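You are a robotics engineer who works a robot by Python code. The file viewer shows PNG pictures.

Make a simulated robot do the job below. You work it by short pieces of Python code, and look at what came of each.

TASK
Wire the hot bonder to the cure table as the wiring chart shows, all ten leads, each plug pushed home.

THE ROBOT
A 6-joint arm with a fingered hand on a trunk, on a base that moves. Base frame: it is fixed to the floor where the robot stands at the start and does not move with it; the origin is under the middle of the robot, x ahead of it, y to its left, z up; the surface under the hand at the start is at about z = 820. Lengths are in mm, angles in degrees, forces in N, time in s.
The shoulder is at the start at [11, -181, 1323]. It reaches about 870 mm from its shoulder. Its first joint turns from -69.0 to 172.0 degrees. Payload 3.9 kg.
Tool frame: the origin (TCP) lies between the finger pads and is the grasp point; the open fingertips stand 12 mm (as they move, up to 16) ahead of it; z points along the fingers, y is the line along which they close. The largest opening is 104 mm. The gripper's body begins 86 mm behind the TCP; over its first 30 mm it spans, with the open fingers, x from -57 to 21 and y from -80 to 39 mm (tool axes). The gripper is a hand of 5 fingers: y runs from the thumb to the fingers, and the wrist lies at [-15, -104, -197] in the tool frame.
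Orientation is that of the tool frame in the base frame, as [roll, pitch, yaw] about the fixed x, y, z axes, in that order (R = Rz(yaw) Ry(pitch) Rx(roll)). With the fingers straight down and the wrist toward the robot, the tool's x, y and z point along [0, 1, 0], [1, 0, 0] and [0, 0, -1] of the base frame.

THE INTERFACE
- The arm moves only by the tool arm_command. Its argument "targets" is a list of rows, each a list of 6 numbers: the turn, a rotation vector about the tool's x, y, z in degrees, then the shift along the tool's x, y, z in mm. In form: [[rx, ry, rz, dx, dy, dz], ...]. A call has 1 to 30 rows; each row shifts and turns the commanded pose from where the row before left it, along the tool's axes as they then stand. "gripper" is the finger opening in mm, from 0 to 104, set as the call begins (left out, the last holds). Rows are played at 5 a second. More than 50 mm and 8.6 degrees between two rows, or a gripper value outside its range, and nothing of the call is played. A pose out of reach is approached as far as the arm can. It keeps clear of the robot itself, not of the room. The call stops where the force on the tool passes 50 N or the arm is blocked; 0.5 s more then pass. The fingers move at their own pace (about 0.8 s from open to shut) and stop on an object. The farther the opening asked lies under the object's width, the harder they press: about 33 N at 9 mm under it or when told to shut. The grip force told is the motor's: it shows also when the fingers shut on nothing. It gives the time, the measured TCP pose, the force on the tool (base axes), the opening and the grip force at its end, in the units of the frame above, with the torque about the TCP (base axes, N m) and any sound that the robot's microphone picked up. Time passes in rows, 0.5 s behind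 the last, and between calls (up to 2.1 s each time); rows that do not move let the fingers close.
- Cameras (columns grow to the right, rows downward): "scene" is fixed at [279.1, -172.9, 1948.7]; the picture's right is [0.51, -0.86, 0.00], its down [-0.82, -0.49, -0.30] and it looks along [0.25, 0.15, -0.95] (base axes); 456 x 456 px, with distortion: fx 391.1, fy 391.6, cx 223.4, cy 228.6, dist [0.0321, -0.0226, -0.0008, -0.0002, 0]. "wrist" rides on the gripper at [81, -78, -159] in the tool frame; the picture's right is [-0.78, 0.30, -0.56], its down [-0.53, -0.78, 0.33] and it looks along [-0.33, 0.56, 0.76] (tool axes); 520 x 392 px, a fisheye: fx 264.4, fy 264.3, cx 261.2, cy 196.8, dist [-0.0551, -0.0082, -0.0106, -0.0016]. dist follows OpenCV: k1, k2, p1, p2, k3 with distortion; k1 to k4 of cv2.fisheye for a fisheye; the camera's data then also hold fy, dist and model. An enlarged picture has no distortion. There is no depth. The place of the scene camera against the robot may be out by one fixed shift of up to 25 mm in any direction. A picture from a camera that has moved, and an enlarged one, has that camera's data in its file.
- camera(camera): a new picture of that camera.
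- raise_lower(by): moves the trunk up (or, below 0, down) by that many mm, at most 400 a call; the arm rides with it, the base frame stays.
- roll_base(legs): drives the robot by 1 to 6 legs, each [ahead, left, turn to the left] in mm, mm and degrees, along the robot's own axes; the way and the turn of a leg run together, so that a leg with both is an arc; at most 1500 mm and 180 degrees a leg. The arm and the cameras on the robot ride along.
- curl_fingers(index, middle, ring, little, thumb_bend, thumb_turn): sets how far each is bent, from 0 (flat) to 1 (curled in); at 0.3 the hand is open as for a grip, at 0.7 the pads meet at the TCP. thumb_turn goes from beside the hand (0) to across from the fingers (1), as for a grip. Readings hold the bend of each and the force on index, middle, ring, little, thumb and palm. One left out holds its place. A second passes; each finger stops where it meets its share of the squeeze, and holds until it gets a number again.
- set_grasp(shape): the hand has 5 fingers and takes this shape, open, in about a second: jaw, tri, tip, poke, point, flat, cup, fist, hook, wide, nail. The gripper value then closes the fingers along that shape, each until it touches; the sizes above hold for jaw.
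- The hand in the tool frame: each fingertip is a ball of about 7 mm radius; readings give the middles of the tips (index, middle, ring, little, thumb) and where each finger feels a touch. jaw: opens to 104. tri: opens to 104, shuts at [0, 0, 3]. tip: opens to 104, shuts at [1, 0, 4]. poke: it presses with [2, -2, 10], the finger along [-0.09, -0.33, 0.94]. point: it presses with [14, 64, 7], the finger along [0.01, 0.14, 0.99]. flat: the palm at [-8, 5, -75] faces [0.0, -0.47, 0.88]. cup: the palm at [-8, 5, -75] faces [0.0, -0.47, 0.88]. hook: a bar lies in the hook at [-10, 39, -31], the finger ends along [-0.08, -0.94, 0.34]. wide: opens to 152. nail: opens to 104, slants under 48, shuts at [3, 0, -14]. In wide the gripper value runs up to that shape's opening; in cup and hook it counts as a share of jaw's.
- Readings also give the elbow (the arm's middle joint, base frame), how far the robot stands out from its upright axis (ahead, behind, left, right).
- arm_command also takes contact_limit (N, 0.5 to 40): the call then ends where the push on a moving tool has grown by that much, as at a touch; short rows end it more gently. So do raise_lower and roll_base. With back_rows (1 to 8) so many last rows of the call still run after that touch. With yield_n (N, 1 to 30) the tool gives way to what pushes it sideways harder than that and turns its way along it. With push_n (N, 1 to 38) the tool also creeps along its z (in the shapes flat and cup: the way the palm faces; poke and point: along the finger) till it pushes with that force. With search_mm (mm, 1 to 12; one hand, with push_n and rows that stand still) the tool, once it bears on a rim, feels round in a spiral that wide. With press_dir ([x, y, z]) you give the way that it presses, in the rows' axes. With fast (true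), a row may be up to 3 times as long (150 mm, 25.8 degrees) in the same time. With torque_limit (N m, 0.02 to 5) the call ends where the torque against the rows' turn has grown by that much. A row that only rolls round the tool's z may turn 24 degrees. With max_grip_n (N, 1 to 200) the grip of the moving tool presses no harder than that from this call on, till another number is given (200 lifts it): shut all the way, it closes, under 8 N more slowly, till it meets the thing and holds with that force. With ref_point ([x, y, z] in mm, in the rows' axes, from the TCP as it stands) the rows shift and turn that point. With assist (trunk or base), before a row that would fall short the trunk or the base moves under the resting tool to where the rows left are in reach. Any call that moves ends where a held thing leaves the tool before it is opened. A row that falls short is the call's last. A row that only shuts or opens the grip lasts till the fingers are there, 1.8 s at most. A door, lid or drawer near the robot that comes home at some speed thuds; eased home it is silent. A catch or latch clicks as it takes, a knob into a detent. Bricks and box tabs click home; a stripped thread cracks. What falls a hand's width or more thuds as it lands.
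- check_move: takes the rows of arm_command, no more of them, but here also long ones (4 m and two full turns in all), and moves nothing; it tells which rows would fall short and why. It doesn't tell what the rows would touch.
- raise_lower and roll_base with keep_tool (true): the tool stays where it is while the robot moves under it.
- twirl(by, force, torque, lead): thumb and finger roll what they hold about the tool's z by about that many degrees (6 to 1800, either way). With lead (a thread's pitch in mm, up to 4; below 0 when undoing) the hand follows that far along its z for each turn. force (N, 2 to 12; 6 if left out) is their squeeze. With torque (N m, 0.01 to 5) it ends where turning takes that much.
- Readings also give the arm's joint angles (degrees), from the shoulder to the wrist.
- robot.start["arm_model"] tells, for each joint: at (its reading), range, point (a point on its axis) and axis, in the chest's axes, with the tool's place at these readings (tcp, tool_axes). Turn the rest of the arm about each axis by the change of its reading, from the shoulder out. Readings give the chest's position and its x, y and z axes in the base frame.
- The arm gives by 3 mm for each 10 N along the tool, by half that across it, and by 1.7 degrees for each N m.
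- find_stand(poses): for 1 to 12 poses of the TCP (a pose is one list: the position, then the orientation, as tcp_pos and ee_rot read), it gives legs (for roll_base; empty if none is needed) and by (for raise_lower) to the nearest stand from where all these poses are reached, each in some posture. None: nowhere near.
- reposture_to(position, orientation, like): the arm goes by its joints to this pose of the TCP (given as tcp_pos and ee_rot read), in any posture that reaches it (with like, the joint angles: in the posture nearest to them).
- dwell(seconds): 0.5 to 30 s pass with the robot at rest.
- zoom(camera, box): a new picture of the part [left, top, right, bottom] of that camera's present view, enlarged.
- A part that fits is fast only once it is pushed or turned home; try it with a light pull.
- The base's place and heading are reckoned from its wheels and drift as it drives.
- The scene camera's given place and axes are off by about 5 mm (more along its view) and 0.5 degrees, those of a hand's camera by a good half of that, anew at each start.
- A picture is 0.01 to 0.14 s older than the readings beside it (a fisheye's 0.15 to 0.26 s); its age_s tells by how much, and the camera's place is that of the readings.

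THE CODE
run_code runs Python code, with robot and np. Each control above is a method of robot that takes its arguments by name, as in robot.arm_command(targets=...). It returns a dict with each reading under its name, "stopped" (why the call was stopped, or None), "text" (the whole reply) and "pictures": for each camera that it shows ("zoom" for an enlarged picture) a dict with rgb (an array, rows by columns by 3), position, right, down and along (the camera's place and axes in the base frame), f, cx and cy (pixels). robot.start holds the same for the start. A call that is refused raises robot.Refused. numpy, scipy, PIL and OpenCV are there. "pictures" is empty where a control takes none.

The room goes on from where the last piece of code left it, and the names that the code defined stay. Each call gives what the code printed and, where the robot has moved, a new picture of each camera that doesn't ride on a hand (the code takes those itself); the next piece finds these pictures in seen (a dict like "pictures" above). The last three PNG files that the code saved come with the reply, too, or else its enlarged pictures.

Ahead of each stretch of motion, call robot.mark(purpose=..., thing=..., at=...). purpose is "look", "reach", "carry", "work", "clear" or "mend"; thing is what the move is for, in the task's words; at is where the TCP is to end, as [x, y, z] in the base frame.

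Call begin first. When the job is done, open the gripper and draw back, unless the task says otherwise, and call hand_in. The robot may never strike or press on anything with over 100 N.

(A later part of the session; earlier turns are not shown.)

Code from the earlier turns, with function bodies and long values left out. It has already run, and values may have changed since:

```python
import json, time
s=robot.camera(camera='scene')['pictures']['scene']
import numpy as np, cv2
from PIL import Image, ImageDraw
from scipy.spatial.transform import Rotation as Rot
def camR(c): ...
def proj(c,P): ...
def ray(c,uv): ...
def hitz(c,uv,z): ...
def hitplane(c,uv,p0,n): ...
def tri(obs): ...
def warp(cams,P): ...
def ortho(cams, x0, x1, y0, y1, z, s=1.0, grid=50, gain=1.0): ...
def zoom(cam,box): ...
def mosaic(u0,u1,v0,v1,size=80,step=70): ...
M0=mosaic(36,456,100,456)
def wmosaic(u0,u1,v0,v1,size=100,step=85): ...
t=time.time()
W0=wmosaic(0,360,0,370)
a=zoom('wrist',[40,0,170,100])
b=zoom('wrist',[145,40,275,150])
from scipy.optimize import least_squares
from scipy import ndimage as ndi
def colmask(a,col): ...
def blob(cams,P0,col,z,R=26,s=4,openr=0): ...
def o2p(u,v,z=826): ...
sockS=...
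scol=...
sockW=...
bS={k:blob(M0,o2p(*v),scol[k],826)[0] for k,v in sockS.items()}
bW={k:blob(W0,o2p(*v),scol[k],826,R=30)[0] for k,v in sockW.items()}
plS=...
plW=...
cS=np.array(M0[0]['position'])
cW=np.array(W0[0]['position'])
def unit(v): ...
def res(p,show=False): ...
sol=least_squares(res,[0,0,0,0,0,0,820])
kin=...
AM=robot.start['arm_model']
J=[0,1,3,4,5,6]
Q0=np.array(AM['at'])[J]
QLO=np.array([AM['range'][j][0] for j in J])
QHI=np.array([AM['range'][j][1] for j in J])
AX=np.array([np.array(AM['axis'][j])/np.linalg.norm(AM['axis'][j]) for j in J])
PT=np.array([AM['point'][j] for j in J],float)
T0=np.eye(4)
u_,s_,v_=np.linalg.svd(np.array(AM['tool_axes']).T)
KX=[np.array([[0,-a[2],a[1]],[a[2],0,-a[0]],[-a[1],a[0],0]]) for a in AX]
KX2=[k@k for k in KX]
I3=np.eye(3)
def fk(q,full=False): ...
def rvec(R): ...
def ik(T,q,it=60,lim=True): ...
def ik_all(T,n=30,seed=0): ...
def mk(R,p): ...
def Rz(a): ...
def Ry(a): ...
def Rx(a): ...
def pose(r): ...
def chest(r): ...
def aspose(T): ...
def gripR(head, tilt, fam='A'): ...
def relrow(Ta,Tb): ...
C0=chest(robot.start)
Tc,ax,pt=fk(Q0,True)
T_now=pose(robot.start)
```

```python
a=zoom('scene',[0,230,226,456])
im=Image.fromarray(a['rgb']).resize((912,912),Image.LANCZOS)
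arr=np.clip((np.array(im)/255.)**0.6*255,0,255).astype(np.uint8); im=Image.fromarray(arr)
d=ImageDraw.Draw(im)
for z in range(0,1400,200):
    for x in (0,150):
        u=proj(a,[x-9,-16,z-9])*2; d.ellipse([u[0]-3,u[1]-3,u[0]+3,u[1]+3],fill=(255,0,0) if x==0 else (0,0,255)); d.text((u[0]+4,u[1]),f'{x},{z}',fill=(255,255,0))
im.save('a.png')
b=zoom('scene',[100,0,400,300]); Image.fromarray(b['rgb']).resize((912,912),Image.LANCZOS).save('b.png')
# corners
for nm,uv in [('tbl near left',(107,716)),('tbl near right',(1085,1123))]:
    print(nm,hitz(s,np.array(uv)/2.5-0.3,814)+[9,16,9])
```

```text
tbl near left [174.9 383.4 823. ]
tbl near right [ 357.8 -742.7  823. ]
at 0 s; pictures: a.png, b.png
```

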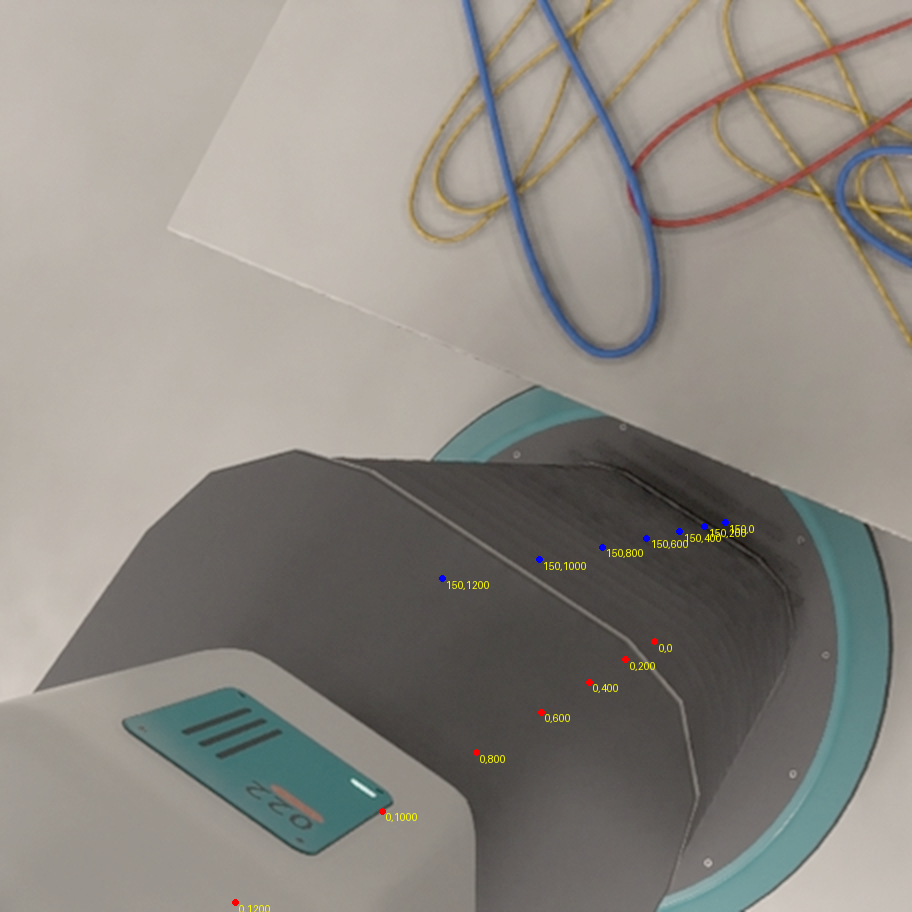

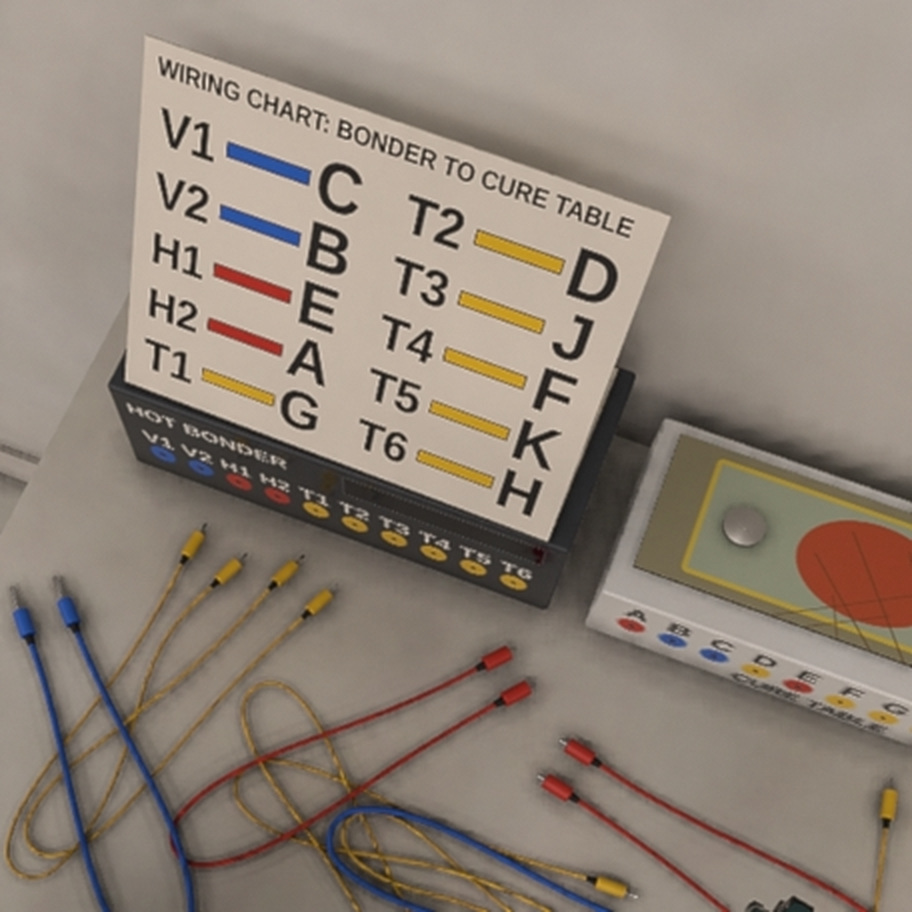

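```python
import re
wt=np.array([-14.9,-104.5,-197.2])
def q_at(wp):
    d=unit(np.array(wp)-[100,-181,1200]); el=np.degrees(np.arctan2(d[2],d[0]))
    R=Ry(-(el-20)-53)@gripR(90,0)   # flange axis 20 deg below the ray
    T=mk(R,np.array(wp)-R@wt)
    r=robot.check_move(targets=[relrow(T_now,T)])
    tx=r['text'].split('\n')[0]
    if 'every row' in tx: return '0'
    m=re.search(r'in reach with the trunk moved by (-?[\d.]+)',tx)
    if m: return m.group(1)
    if 'posture' in tx and 'no clear' not in tx: return 'P'
    return 'x'
t=time.time()
for z in (1300,1100,900,700):
    print(z,[(x,q_at([x,-200,z])) for x in range(400,1100,50)])
print(time.time()-t)
```

```text
1300 [(400, '0'), (450, '0'), (500, '0'), (550, '0'), (600, '0'), (650, '-50.0'), (700, 'x'), (750, 'x'), (800, 'x'), (850, 'x'), (900, 'x'), (950, 'x'), (1000, 'x'), (1050, 'x')]
1100 [(400, '0'), (450, '0'), (500, '0'), (550, '0'), (600, '0'), (650, '-200.0'), (700, '-250.0'), (750, 'x'), (800, 'x'), (850, 'x'), (900, 'x'), (950, 'x'), (1000, 'x'), (1050, 'x')]
900 [(400, '0'), (450, '0'), (500, '-100.0'), (550, '-150.0'), (600, '-200.0'), (650, '-300.0'), (700, '-350.0'), (750, '-400.0'), (800, 'x'), (850, 'x'), (900, 'x'), (950, 'x'), (1000, 'x'), (1050, 'x')]
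700 [(400, '-150.0'), (450, '-200.0'), (500, '-250.0'), (550, '-300.0'), (600, '-300.0'), (650, '-350.0'), (700, '-400.0'), (750, 'x'), (800, 'x'), (850, 'x'), (900, 'x'), (950, 'x'), (1000, 'x'), (1050, 'x')]
17.371970653533936
at 0 s; pictures: scene
```

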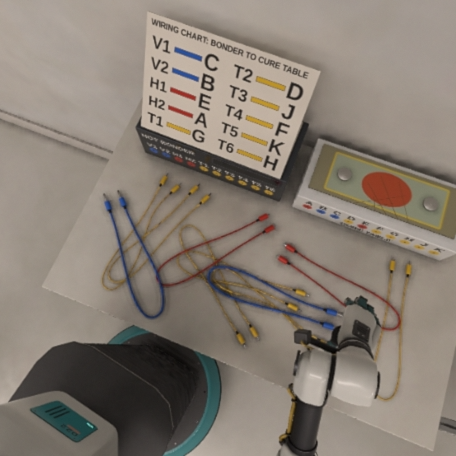

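```python
def hval(wp):
    a=q_at(wp)
    return -999 if a=='x' else (0 if a in '0P' else float(a))
def edge(h,el):
    c=np.array([11-0.3*h,-200,1323+h]); d=np.array([np.cos(np.radians(el)),0,np.sin(np.radians(el))])
    lo,hi=560,720
    for i in range(7):
        m=(lo+hi)/2
        if hval(c+m*d)>=h: lo=m
        else: hi=m
    return c+lo*d
t=time.time()
E={}
for h in (0,-100,-200,-300,-400):
    E[h]=np.array([edge(h,el) for el in (-12,-35,-58)])
    print(h,E[h].tolist())
def fitc(P,R=None):
    f=lambda p:np.hypot(P[:,0]-p[0],P[:,2]-p[1])-(R or p[2])
    return least_squares(f,[0,1200,640]).x
p0=least_squares(lambda p:np.hypot(E[0][:,0]-11,E[0][:,2]-1323)-p[0],[640]); print(p0.x,p0.fun)
for h in E: print(h,fitc(E[h],p0.x[0]))
print(time.time()-t)
```

```text
0 [[637.0144644696356, -200.0, 1189.936517876634], [535.2573083449547, -200.0, 955.9110807353305], [350.1483291092511, -200.0, 780.2492184598874]]
-100 [[613.2163464292763, -200.0, 1101.3716608716109], [523.2757660751439, -200.0, 885.3068730983216], [376.1739346275021, -200.0, 686.6095791810606]]
-200 [[639.5482929265246, -200.0, 1002.1513297121774], [552.2518260197827, -200.0, 786.0238436437605], [379.67797141584185, -200.0, 629.0119839888819]]
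-300 [[678.1070844329454, -200.0, 900.332102417522], [593.5151666287563, -200.0, 678.1371676439335], [445.44752175158317, -200.0, 471.76873749832316]]
-400 [[764.3505714751392, -200.0, 788.3771801955008], [676.7600495075408, -200.0, 540.8546992811156], [456.2379484231295, -200.0, 402.5104809839936]]
[640.] [0. 0. 0.]
0 [  11. 1323.  640.]
-100 [ -26.5 1191.4  640. ]
-200 [  21.7 1155.4  640. ]
-300 [ 36.2 970.9 640. ]
-400 [1111.   196.7  640. ]
30.36351442337036
at 0 s; pictures: scene
```

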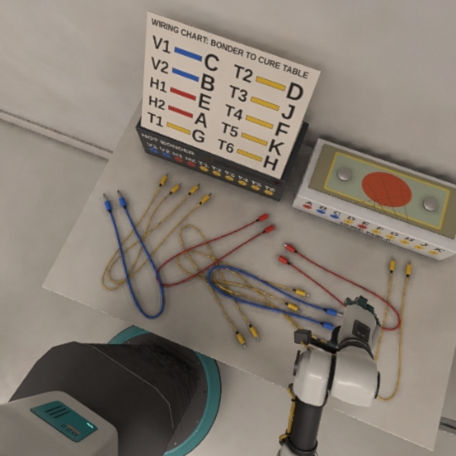

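```python
dS=sol.x[:3].copy(); RS=Rot.from_rotvec(np.radians(sol.x[3:6])).as_matrix()
def fixS(c):
    c=dict(c); c['position']=np.array([279.1,-172.9,1948.7])+dS
    for k in ('right','down','along'): c[k]=RS@np.asarray(c[k])
    return c
MS0=[fixS(c) for c in M0]
def plugfit(cams,P0,col,z,R=30,s=4):
    n=int(2*R*s); xs=P0[0]+R-np.arange(n)/s; ys=P0[1]+R-np.arange(n)/s
    X,Y=np.meshgrid(xs,ys,indexing='ij'); P=np.stack([X,Y,np.full_like(X,z)],-1)
    a=warp(cams,P); m=ndi.binary_fill_holes(colmask(a,col))
    k=cv2.getStructuringElement(cv2.MORPH_ELLIPSE,(int(2*4.6*s)|1,)*2); m2=cv2.morphologyEx(m.astype(np.uint8),cv2.MORPH_OPEN,k)>0
    lab,nl=ndi.label(m2)
    best=min(range(1,nl+1),key=lambda i:np.linalg.norm(P[lab==i].mean(0)[:2]-P0[:2]))
    mm=ndi.binary_dilation(lab==best,iterations=int(2*s))&m
    Q=P[mm][:,:2]; c=Q.mean(0); w,v=np.linalg.eigh(np.cov((Q-c).T)); ax=v[:,1]
    return c,np.degrees(np.arctan2(ax[1],ax[0])),np.sqrt(12*w[::-1]),a,mm
PL0={'b1a':((190,569),'b',53),'b1b':((146,613),'b',53),'b2a':((1163,527),'b',-80),'b2b':((1175,583),'b',-80),
'r1a':((743,319),'r',-30),'r1b':((790,352),'r',-30),'r2a':((904,381),'r',88),'r2b':((902,440),'r',88),
'y1a':((285,390),'y',3),'y1b':((351,400),'y',-12),'y2a':((422,363),'y',-10),'y2b':((487,375),'y',-13),
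'y3a':((1295,233),'y',15),'y3b':((1356,215),'y',15),'y4a':((1024,522),'y',-82),'y4b':((1024,588),'y',-88),
'y5a':((938,750),'y',-120),'y5b':((907,798),'y',-120)}
ZT=823.
PL={}
def near_ang(a,ref,per=180): return ref+((a-ref+per/2)%per-per/2)
for k,(uv,col,h) in PL0.items():
    z=ZT+(7 if col=='y' else 8.3)
    c,an,sz,a,mm=plugfit(MS0,o2p(*uv)+[9,10,0],col,z); PL[k]=(np.r_[c,z],near_ang(an,h)); print(k,c,round(PL[k][1],1),sz)
for k,uv,h in (('y6a',(1183,639),-92),('y6b',(1160,701),-122)):
    c,an,sz,a,mm=plugfit(W0,o2p(*uv),'y',830); PL[k]=(np.r_[c,830],near_ang(an,h)); print(k,c,round(PL[k][1],1),sz)
HF=8.9
U=Rz(HF)[:,0]; V=Rz(HF)[:,1]; Zv=np.array([0,0,1.])
def F(P): P=np.asarray(P,float); return P@Rz(HF)
def iF(p): return np.asarray(p,float)@Rz(HF).T
def faceview(cams,u,v0,v1,z0,z1,s=2,gain=1.3,grid=20):
    vs=v1-np.arange(int((v1-v0)*s))/s; zs=z1-np.arange(int((z1-z0)*s))/s
    Zg,Vg=np.meshgrid(zs,vs,indexing='ij'); P=iF(np.stack([np.full_like(Zg,u),Vg,Zg],-1))
    a=warp(cams,P); im=Image.fromarray(np.clip(a*float(gain),0,255).astype(np.uint8))
    if grid:
        d=ImageDraw.Draw(im)
        for z in range(int(np.ceil(z0/grid)*grid),int(z1)+1,grid): d.text((2,(z1-z)*s-5),str(z),fill=(0,255,0))
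        for v in range(int(np.ceil(v0/50)*50),int(v1)+1,50): d.text(((v1-v)*s-8,2),str(v),fill=(0,255,0))
    return im
A_=faceview(MS0,727.2,-720,280,810,1020,s=1.6); B_=faceview(W0,727.2,-720,280,810,1020,s=1.6)
im=Image.new('RGB',(A_.width,A_.height*2)); im.paste(A_,(0,0)); im.paste(B_,(0,A_.height)); im.save('a.png')
sS=fixS(s)
for nm,uv in [('chart TL',(371,29)),('chart TR',(801,178)),('chart BL',(352,316)),('chart BR',(701,447))]:
    uv=np.array(uv)/2.5-0.3
    for v in ((240,) if 'L' in nm[6:] else (-187,)):
        print(nm,F(hitplane(sS,uv,iF([0,v,0]),V)))
```

```text
b1a [504.1 325.1] 55.2 [29.3 15.2]
b1b [471.6 356.4] 53.6 [29.6 15.4]
b2a [ 530.7 -372.9] -76.2 [28.8 15.4]
b2b [ 491.9 -381. ] -77.8 [28.6 15.5]
r1a [680.  -71.2] -30.0 [29.6 16.2]
r1b [ 657.2 -104.8] -29.9 [29.5 16.2]
r2a [ 636.1 -186.8] 86.8 [28.4 16.6]
r2b [ 594.2 -184.6] 86.9 [28.4 16.6]
y1a [629.7 256.9] 4.2 [29.4 13.9]
y1b [623. 210.] -12.5 [29.  14.1]
y2a [651.  158.7] -11.3 [29.2 14. ]
y2b [641.6 112.7] -13.2 [29.2 13.8]
y3a [ 742.1 -466.6] 14.8 [29.3 14. ]
y3b [ 755.  -511.6] 14.5 [29.3 14.1]
y4a [ 535.5 -272.6] -79.2 [28.6 13.4]
y4b [ 487.9 -271.9] -86.0 [28.6 13.4]
y5a [ 372.  -210.4] -118.2 [28.3 13.3]
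y5b [ 337.4 -187.5] -118.4 [28.3 13.4]
y6a [ 443.5 -393.9] -94.5 [28.7 13. ]
y6b [ 399.1 -377.4] -122.8 [28.4 13. ]
chart TL [ 899.   240.  1223.2]
chart TR [ 780.3 -187.  1352.3]
chart BL [738.3 240.  973.3]
chart BR [ 625.4 -187.  1196.7]
at 0 s; pictures: a.png
```

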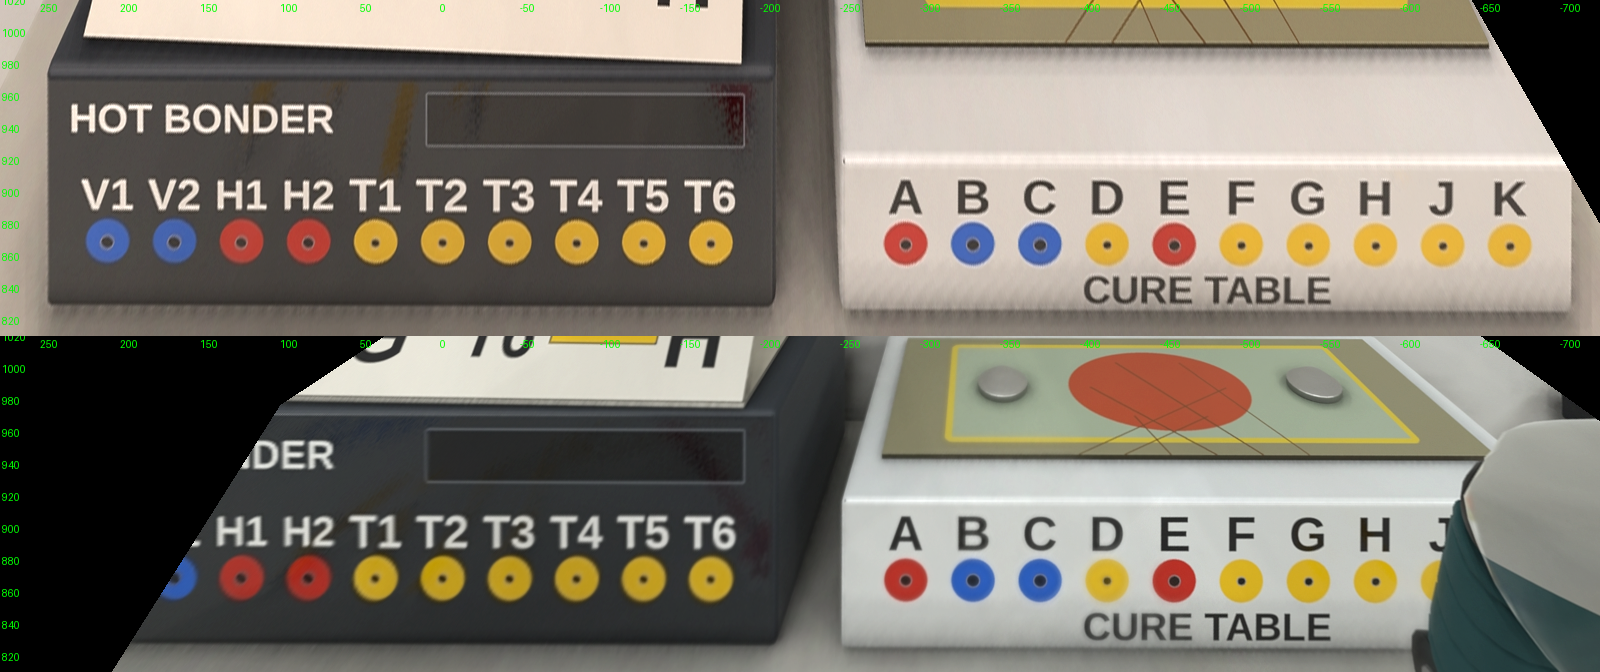

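```python
kin2=r'''
def bfk(q):
    n=len(q); R=np.tile(I3,(n,1,1)); p=np.zeros((n,3)); ax=np.zeros((n,6,3)); pt=np.zeros((n,6,3))
    a=np.radians(q-Q0)
    for i in range(6):
        ax[:,i]=R@AX[i]; pt[:,i]=R@PT[i]+p
        r=I3+np.sin(a[:,i])[:,None,None]*KX[i]+(1-np.cos(a[:,i]))[:,None,None]*KX2[i]
        p=np.einsum('nij,nj->ni',R,PT[i]-r@PT[i])+p; R=R@r
    return R@T0[:3,:3],R@T0[:3,3]+p,ax,pt
def bik(Ts,q,it=50):
    q=q.copy(); Rt=Ts[:,:3,:3]; Pt=Ts[:,:3,3]
    for k in range(it):
        R,p,ax,pt=bfk(q)
        e=np.c_[Pt-p,200*Rot.from_matrix(Rt@R.transpose(0,2,1)).as_rotvec()]
        n=np.linalg.norm(e,axis=1)
        Jm=np.concatenate([np.cross(ax,p[:,None]-pt),200*ax],2).transpose(0,2,1)
        A=Jm@Jm.transpose(0,2,1)+np.minimum(600,n*3+1)[:,None,None]*np.eye(6)
        dq=np.degrees(np.einsum('nji,nj->ni',Jm,np.linalg.solve(A,e[...,None])[...,0]))
        dq*=np.minimum(1,25/(np.abs(dq).max(1)+1e-9))[:,None]
        q=np.clip(q+dq,QLO,QHI)
    return q,n,pt
'''
open('kin2.py','w').write(kin2); exec(kin2)
SOCK={}
for i,k in enumerate('V1 V2 H1 H2 T1 T2 T3 T4 T5 T6'.split()): SOCK[k]=iF([727.2,213.3-42*i,868.5])
for i,k in enumerate('ABCDEFGHJK'): SOCK[k]=iF([727.2,-285.8-42*i,868.0])
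def chest_at(u,v,hd,h):
    f=np.interp(-h,[0,100,200,300,425],[0,15,40,85,160])
    return mk(Rz(HF+hd),iF([u,v,0])+Rz(HF+hd)@np.array([-27+f,-4.5,1323+h]))
rng=np.random.default_rng(1)
seeds=np.vstack([Q0,rng.uniform(QLO,QHI,(15,6))])
def allsol(Ts,C):
    n=len(Ts); Tc=np.linalg.inv(C)@np.array(Ts)
    q,e,pt=bik(np.repeat(Tc,len(seeds),0),np.tile(seeds,(n,1)))
    out=[]
    for i in range(n):
        S=[]
        for j in range(i*len(seeds),(i+1)*len(seeds)):
            if e[j]<0.5 and not any(np.abs(q[j]-s[0]).max()<3 for s in S): S.append((q[j],(C[:3,:3]@pt[j,2]+C[:3,3])))
        out.append(S)
    return out
def show(names,Ts,C):
    for nm,S in zip(names,allsol(Ts,C)):
        print('  ',nm,[(s[0].round().astype(int).tolist(),'el',F(s[1]).round().astype(int).tolist()) for s in S])
ns=['V1','T1','T6','A','F','K']; npk=['b1b','y1a','y2b','r1a','r2a','y3b','b2a','y4a','y5b','y6b']
TsA=[mk(gripR(HF,30),SOCK[k]-25*U) for k in ns]+[mk(gripR(PL[k][1],30),PL[k][0]) for k in npk]
for st in [(30,150,0,-200),(30,-100,0,-200),(30,-100,0,-300)]:
    print(st); show(ns+npk,TsA,chest_at(*st))
```

```text
(30, 150, 0, -200)
   V1 []
   T1 [([41, -20, 85, 123, 96, -92], 'el', [309, 80, 908])]
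   T6 [([41, -3, 75, -40, -87, 93], 'el', [320, -16, 893]), ([40, 12, 89, 155, 97, -95], 'el', [312, -102, 895])]
   A [([42, 13, 71, -25, -83, 91], 'el', [320, -105, 905])]
   F [([62, 30, 27, -12, -54, 82], 'el', [348, -199, 1018])]
   K []
   b1b []
   y1a []
   y2b [([37, -21, 84, 113, 106, -76], 'el', [293, 86, 896])]
   r1a [([47, -5, 54, -51, -104, 132], 'el', [343, -1, 921]), ([45, 4, 75, 132, 113, -66], 'el', [337, -55, 912])]
   r2a [([18, 51, 90, 68, -65, 22], 'el', [174, -289, 936]), ([-55, 122, 90, 61, 18, 89], 'el', [242, -313, 1201]), ([-58, 134, 70, -138, -30, -57], 'el', [294, -269, 1221])]
   y3b []
   b2a []
   y4a []
   y5b [([-53, 132, 97, -46, 78, 51], 'el', [277, -278, 1234])]
   y6b []
(30, -100, 0, -200)
   V1 []
   T1 []
   T6 []
   A [([41, -19, 70, -55, -88, 100], 'el', [311, -176, 908]), ([40, -8, 90, 135, 98, -96], 'el', [314, -235, 891])]
   F [([41, 8, 74, -29, -85, 91], 'el', [321, -327, 898])]
   K [([48, 26, 55, -13, -70, 87], 'el', [325, -425, 948])]
   b1b []
   y1a []
   y2b []
   r1a []
   r2a [([19, 7, 114, 22, -87, 31], 'el', [216, -323, 823]), ([19, 29, 100, -137, 74, -151], 'el', [207, -442, 862])]
   y3b [([33, 26, 74, -8, -74, 87], 'el', [270, -428, 893])]
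   b2a []
   y4a []
   y5b []
   y6b [([-57, 143, 96, -32, 74, 51], 'el', [320, -482, 1243])]
(30, -100, 0, -300)
   V1 []
   T1 []
   T6 []
   A [([45, -23, 85, -60, -99, 86], 'el', [364, -155, 828]), ([43, -11, 106, 128, 111, -110], 'el', [371, -218, 808])]
   F [([45, 10, 89, -28, -101, 81], 'el', [379, -337, 815])]
   K [([48, 31, 74, -7, -89, 81], 'el', [357, -454, 857]), ([-44, 136, 88, 69, -39, 152], 'el', [315, -509, 1178]), ([-47, 139, 63, -78, 36, -66], 'el', [329, -498, 1176])]
   b1b []
   y1a []
   y2b []
   r1a []
   r2a [([25, 11, 129, 27, -106, 41], 'el', [291, -343, 742]), ([25, 38, 114, -129, 86, -137], 'el', [266, -487, 803])]
   y3b [([33, 34, 92, 0, -92, 85], 'el', [301, -468, 812]), ([-40, 128, 102, 50, -44, 161], 'el', [280, -543, 1162]), ([-42, 137, 80, -98, 34, -49], 'el', [311, -506, 1186]), ([33, 53, 88, -160, 88, -96], 'el', [260, -548, 877])]
   b2a []
   y4a []
   y5b []
   y6b [([-35, 131, 109, -42, 87, 63], 'el', [276, -531, 1186])]
at 0 s; pictures: none, as the robot has not moved
```

```python
ns=['V1','H2','T3','T6','A','D','G','K']; npk=['b1a','b1b','y1a','y2b','r1a','r2a','r2b','y3b','b2a','y4a','y5b','y6b']
TsB=[mk(gripR(HF,47,'B'),SOCK[k]-18*U) for k in ns]+[mk(gripR(PL[k][1],47,'B'),PL[k][0]) for k in npk]
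for st in [(30,100,0,-100),(30,-50,0,-150),(30,-300,0,-150)]:
    print(st); show(ns+npk,TsB,chest_at(*st))
for uv in [(372,470),(632,640),(682,702),(698,795),(297,450),(210,472),(148,530)]:
    pass
a=fixS(zoom('scene',[0,230,226,456]))
for z in (1000,1060):
    print(z,[hitz(a,np.array(uv)/2,z)[:2].round().tolist() for uv in [(148,530),(210,472),(297,450),(372,470),(632,640),(682,702),(698,795)]])
```

```text
(30, 100, 0, -100)
   V1 [([40, -15, 49, -150, 48, 67], 'el', [286, 5, 999])]
   H2 [([35, -15, 74, 25, -65, -104], 'el', [265, 2, 979]), ([36, -2, 59, -137, 57, 63], 'el', [275, -68, 974])]
   T3 [([34, 2, 77, 42, -70, -106], 'el', [268, -93, 968]), ([36, 11, 57, -122, 61, 55], 'el', [272, -147, 979])]
   T6 [([37, 18, 69, 60, -71, -114], 'el', [272, -183, 992]), ([40, 23, 44, -108, 65, 42], 'el', [276, -210, 1010])]
   A [([51, 28, 41, 71, -74, -133], 'el', [303, -237, 1064])]
   D []
   G []
   K []
   b1a [([28, -14, 61, -135, 86, 32], 'el', [235, -2, 955])]
   b1b [([23, -20, 67, -141, 85, 34], 'el', [205, 29, 948])]
   y1a [([25, -12, 68, -150, 51, 69], 'el', [223, -13, 945])]
   y2b [([18, -17, 90, 7, -56, -88], 'el', [183, 14, 932]), ([18, 1, 83, -152, 50, 88], 'el', [190, -88, 920])]
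   r1a [([19, 5, 89, 12, -51, -69], 'el', [191, -109, 921]), ([19, 21, 79, -146, 43, 103], 'el', [187, -202, 943])]
   r2a []
   r2b []
   y3b []
   b2a [([-10, 40, 99, -10, -51, 4], 'el', [43, -296, 971])]
   y4a [([-2, 18, 102, -25, -61, -7], 'el', [79, -187, 910])]
   y5b [([-13, -12, 114, -67, -84, 14], 'el', [11, -13, 903])]
   y6b [([-9, 31, 103, -27, -93, 29], 'el', [41, -251, 939])]
(30, -50, 0, -150)
   V1 []
   H2 [([40, -19, 59, -158, 55, 74], 'el', [292, -124, 953])]
   T3 [([35, -20, 81, 19, -72, -100], 'el', [273, -121, 936]), ([36, -5, 69, -144, 64, 71], 'el', [287, -202, 925])]
   T6 [([34, -2, 87, 37, -77, -100], 'el', [280, -222, 917]), ([35, 10, 69, -127, 67, 66], 'el', [283, -290, 926])]
   A [([35, 16, 82, 55, -76, -103], 'el', [278, -323, 932]), ([37, 23, 59, -112, 68, 56], 'el', [278, -361, 950])]
   D [([42, 30, 65, 70, -77, -117], 'el', [285, -396, 981]), ([45, 32, 38, -102, 73, 38], 'el', [290, -409, 1000])]
   G []
   K []
   b1a []
   b1b []
   y1a []
   y2b []
   r1a [([19, -21, 94, -13, -57, -70], 'el', [199, -114, 892])]
   r2a []
   r2b []
   y3b []
   b2a [([-5, 12, 118, -26, -71, -16], 'el', [71, -302, 850]), ([-65, 133, 125, 6, -75, 100], 'el', [287, -473, 1244])]
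   y4a [([1, -14, 112, -49, -66, -24], 'el', [106, -150, 854]), ([1, 13, 127, 155, 85, 159], 'el', [103, -307, 853])]
   y5b []
   y6b [([-5, 0, 116, -58, -98, 9], 'el', [74, -232, 842])]
(30, -300, 0, -150)
   V1 []
   H2 []
   T3 []
   T6 [([40, -19, 60, -157, 55, 74], 'el', [292, -375, 952])]
   A [([35, -20, 81, 18, -72, -100], 'el', [273, -369, 937]), ([36, -6, 69, -144, 64, 71], 'el', [287, -450, 925])]
   D [([34, -2, 87, 36, -77, -100], 'el', [280, -470, 917]), ([35, 10, 69, -128, 67, 66], 'el', [283, -538, 926])]
   G [([35, 16, 82, 55, -76, -104], 'el', [278, -575, 933]), ([37, 23, 59, -112, 69, 55], 'el', [278, -612, 951])]
   K [([42, 30, 64, 71, -77, -117], 'el', [285, -646, 983]), ([46, 32, 37, -102, 73, 38], 'el', [291, -659, 1001])]
   b1a []
   b1b []
   y1a []
   y2b []
   r1a []
   r2a [([65, 0, 6, -134, 105, -6], 'el', [383, -480, 1063])]
   r2b []
   y3b [([31, 30, 77, 74, -76, -117], 'el', [243, -647, 944]), ([34, 32, 50, -98, 74, 39], 'el', [251, -657, 958])]
   b2a []
   y4a []
   y5b []
   y6b []
1000 [[49.0, 197.0], [92.0, 186.0], [127.0, 150.0], [140.0, 106.0], [140.0, -73.0], [127.0, -114.0], [93.0, -147.0]]
1060 [[64.0, 175.0], [104.0, 164.0], [137.0, 131.0], [150.0, 90.0], [149.0, -78.0], [137.0, -117.0], [105.0, -148.0]]
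at 0 s; pictures: 258_zoom.png
```

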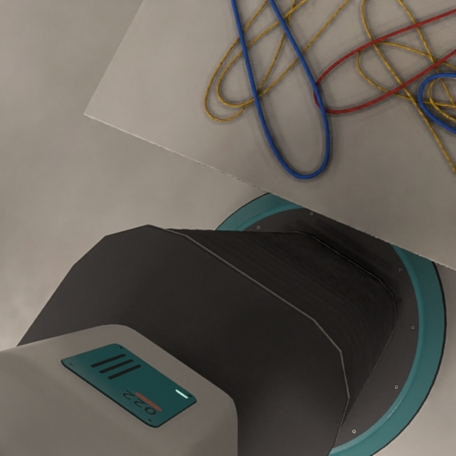

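```python
def segpts(a,b,n): return a[:,None]+(b-a)[:,None]*np.linspace(0,1,n)[None,:,None]
def armclear(q,C,B,h):
    """q (n,6); C chest pose, B base pose (4x4, world). returns clearance to column and to table/boxes"""
    R,p,ax,pt=bfk(q); Wd=lambda P:P@C[:3,:3].T+C[:3,3]
    sh=Wd(pt[:,1]); el=Wd(pt[:,2]); wr=Wd(pt[:,4])
    a5=ax[:,3]@C[:3,:3].T; p5=Wd(pt[:,3]); w0=p5+a5*np.sum((wr-p5)*a5,1)[:,None]
    Rw=C[:3,:3]@R; tcp=Wd(p); cam=tcp+Rw@np.array([85,-85,-168.])
    P=np.concatenate([segpts(sh,el,6)[:,2:],segpts(el,w0,6),wr[:,None],cam[:,None],(tcp+Rw@np.array([-15,-30,-110.]))[:,None]],1)
    rad=np.array([50,50,50,55]+[55,45,42,42,45,50]+[50,22,45.])
    Pb=(P-B[:3,3])@B[:3,:3]
    d=np.stack([np.abs(Pb[...,0]+8)-85,np.abs(Pb[...,1])-85],-1); dxy=np.linalg.norm(np.maximum(d,0),axis=-1)+np.minimum(d.max(-1),0)-75
    dz=Pb[...,2]-(1080+h); col=np.where((dxy>0)&(dz>0),np.hypot(dxy,dz),np.maximum(dxy,dz))-rad
    Pf=F(P)
    def box(lo,hi): return np.linalg.norm(np.maximum(np.maximum(np.array(lo)-Pf,Pf-np.array(hi)),0),axis=-1)-rad
    tb=box([232,-790,0],[1000,352,845]); bx=np.minimum(box([727,-205,0],[950,252,975]),box([727,-702,0],[950,-246,930]))
    return col.min(1),tb[:,:11].min(1),bx.min(1)
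def base_at(u,v,hd): return mk(Rz(HF+hd),iF([u,v,0]))
sd=np.array([[35,10,75,40,-70,-100],[10,10,100,-20,-60,-10],[35,10,60,-130,60,60],[30,-5,60,-130,85,30],[20,20,100,150,70,140],[-50,130,100,0,-70,100],[30,60,70,70,-70,-100]],float)
def cover(Ts,u,v,hd,h,branch=None):
    C=chest_at(u,v,hd,h); B=base_at(u,v,hd); n=len(Ts); Tc=np.linalg.inv(C)@np.array(Ts)
    q,e,pt=bik(np.repeat(Tc,len(sd),0),np.tile(sd,(n,1)),it=30)
    col,tb,bx=armclear(q,C,B,h)
    jm=np.minimum(q-QLO,QHI-q); jm[:,2]=np.minimum(q[:,2]-20,QHI[2]-q[:,2])
    ok=(e<0.5)&(jm.min(1)>4)&(col>5)&(tb>20)&(bx>15)&(np.abs(q[:,4])>15)
    o1=(ok&(q[:,4]<0)&(q[:,1]<100)).reshape(n,-1).any(1); o2=(ok&(q[:,4]>0)&(q[:,1]<100)).reshape(n,-1).any(1)
    return o1,o2
nsA=list(SOCK); npA=list(PL)
TB=[mk(gripR(HF,47,'B'),SOCK[k]-18*U) for k in nsA]+[mk(gripR(PL[k][1],47,'B'),PL[k][0]) for k in npA]
t=time.time(); COV={}
for h in (0,-75,-150):
  for hd in (0,20,40,60,80):
    for v in range(-500,201,100):
        u=50 if hd==0 else 20
        COV[(u,v,hd,h)]=cover(TB,u,v,hd,h)
print(time.time()-t)
def fmt(o): return ''.join('#' if x else '.' for x in o[:10])+' '+''.join('#' if x else '.' for x in o[10:20])+' '+' '.join(k for k,x in zip(npA,o[20:]) if x)
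for b in (0,1):
    print('branch',b)
    for k in sorted(COV,key=lambda k:-COV[k][b].sum())[:22]: print(k,COV[k][b].sum(),fmt(COV[k][b]))
```

```text
13.986984491348267
branch 0
(20, 200, 20, 0) 24 ########## .......... b1a b2a b2b r1a r1b y1a y2a y2b y4a y4b y5a y5b y6a y6b
(20, -100, 40, 0) 22 ########## .####..... b2a b2b r1a r1b y4a y4b y6a y6b
(20, 100, 40, 0) 22 #######.## #......... b1a b1b r1a r1b y1a y1b y2a y2b y4a y4b y5a y5b
(20, 0, 40, 0) 21 #########. ###....... b1a r1a r1b y2a y2b y4a y4b y5a y6b
(20, -200, 60, 0) 21 .########. .......... b1a b1b b2a b2b r1a r1b y1a y1b y2a y2b y4a y4b y6a
(20, 0, 20, 0) 20 ########## ##........ b2a b2b r1a r1b y4a y4b y6a y6b
(20, 100, 20, 0) 20 ########## .......... b2a b2b r1a r1b y4a y4b y5a y5b y6a y6b
(20, -200, 40, 0) 20 ...####### ##.#####.. b2a b2b r1a r1b r2b y6a
(20, 0, 20, -75) 20 ###.###### ####...... b2a r1a r1b y4a y4b y6a y6b
(20, -200, 40, -75) 20 .######### #......... b1a b1b b2a b2b r1a r1b r2a r2b y1a y6a
(20, -300, 60, -75) 20 .######### .......... b1a b1b b2a b2b r1a r1b y1a y1b y2a y2b y4a
(20, -300, 80, 0) 19 .########. .......... b1a b1b b2a b2b r1a r1b y1a y1b y2a y2b y4a
(20, 200, 20, -75) 19 ########## .......... b1a r1a r1b y1a y1b y2a y2b y5a y5b
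(50, 200, 0, 0) 18 #.#######. .......... b2a b2b r1a r1b y4a y4b y5a y5b y6a y6b
(20, -300, 40, 0) 18 .....##### ########## r2a r2b y3b
(20, -300, 60, 0) 18 ...####### .##....... b2a b2b r1a r1b y2a y2b y3a y4a y6a
(20, 100, 20, -75) 18 .######### ##........ r1a r1b y2b y4a y4b y5a y5b
(20, 200, 40, 0) 17 ########## .......... b1a b1b r1b y1a y1b y2a y5b
(20, -100, 60, 0) 17 ######...# .......... b1a b1b r1a r1b y1a y1b y2a y2b y4a y4b
(20, -200, 80, 0) 17 #######... .......... b1a b1b r1a r1b y1a y1b y2a y2b y4a y4b
(50, 200, 0, -75) 17 ...####### .......... b2a b2b r1a r1b y4a y4b y5a y5b y6a y6b
(20, -100, 20, -75) 17 ..###.#### ######.... b2a b2b y6a y6b
branch 1
(20, -300, 40, 0) 21 .....##### ########## r1a r1b r2b y2b y3a y3b
(20, 200, 20, -75) 18 ########## .......... b1a b1b r1a y1a y1b y2a y2b y5a
(20, 100, 20, 0) 17 ########## .......... b1a r1a r1b y1a y1b y2a y2b
(20, -100, 40, 0) 17 .######### #####..... b1a b1b y1a
(20, -300, 20, -75) 17 ......#### ########## r2b y3a y3b
(20, 100, 20, -75) 17 ########## #......... b1a r1a r1b y1a y2a y2b
(20, -200, 40, 0) 16 ...####### #######... r2b y1b
(20, 0, 40, 0) 16 ########## ##........ b1a b1b y1a y6b
(20, -100, 20, -75) 16 .######### #####..... b1a b1b
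(20, -200, 40, -75) 16 ...####### #.......#. b1a b1b r2a r2b y1b y3a y3b
(20, -400, 40, 0) 15 ........## ########## r2b y3a y3b
(20, 200, 40, 0) 15 ########## .......... b1a b1b r1a r1b y1a
(20, -400, 20, -75) 15 ........## ########## r2b y3a y3b
(20, -200, 20, -75) 15 ....###### ########.. y3a
(20, -100, 40, -75) 15 ########## .....#.... b1a b1b r2b y6b
(20, 200, 20, 0) 14 ########.. .......... b1a b1b y1a y1b y2a y2b
(20, 100, 40, 0) 14 ########## .......... b1a b1b y1a y2a
(20, -300, 60, 0) 14 ...####### .#.......# r2a r2b y2a y2b y3b
(50, -300, 0, -75) 13 .........# #########. r2b y3a y3b
(50, 200, 0, -75) 13 #########. .......... r1a r1b y2a y2b
(20, 0, 20, -75) 13 ########## ###....... 
(20, -400, 20, 0) 12 .......... ########## y3a y3b
at 0 s; pictures: none, as the robot has not moved
```

```python
robot.mark(purpose='reach',thing='plug of the first lead',at=[float(x) for x in PL['y3b'][0]])
r=robot.set_grasp(shape='tip'); print(r['text'])
a=zoom('wrist',[150,100,450,392]); Image.fromarray(a['rgb']).resize((1040,1040),Image.LANCZOS).save('a.png'); print(a['rgb'].shape)
b=zoom('scene',[280,280,400,400]); Image.fromarray(b['rgb']).resize((912,912),Image.LANCZOS).save('b.png')
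```

```text
t: 0.9
tcp_pos: [463.6, -357.3, 1066.2]
ee_rot: [-179.9, 0.0, 90.0]
wrist_force: [0.9, 1.4, -0.9]
moment: [0.04, -0.02, 0.0]
width: 103.6
gripper_force: 0.1
shape: tip
bend: [0.31, 0.9, 0.92, 0.92, 0.3, 0.97]
finger forces: [0.0, 0.0, 0.0, 0.0, 0.1, 0.0]
fingertips: [[1.0, 58.4, 3.2], [-9.1, -3.9, -42.0], [-24.8, -7.7, -50.5], [-36.2, -9.6, -54.4], [0.1, -59.5, 1.7]]
joint angles: [14.4, 40.7, 0.0, 121.6, 36.9, -92.1, 20.0]
elbow: [100.4, -397.0, 1085.6]
trunk travel left (down, up): [-425.0, 32.0]
robot x, y, heading: [-0.5, 1.2, -0.1]
stands out: [531.0, 284.0, 284.0, 478.0]
chest position: [-27.0, -4.5, 1322.7]
chest axes: [[1.0, 0.0, -0.0039], [0.0, 1.0, 0.0033], [0.0039, -0.0033, 1.0]]
(520, 520, 3)
at 1 s; pictures: scene, a.png, b.png
```

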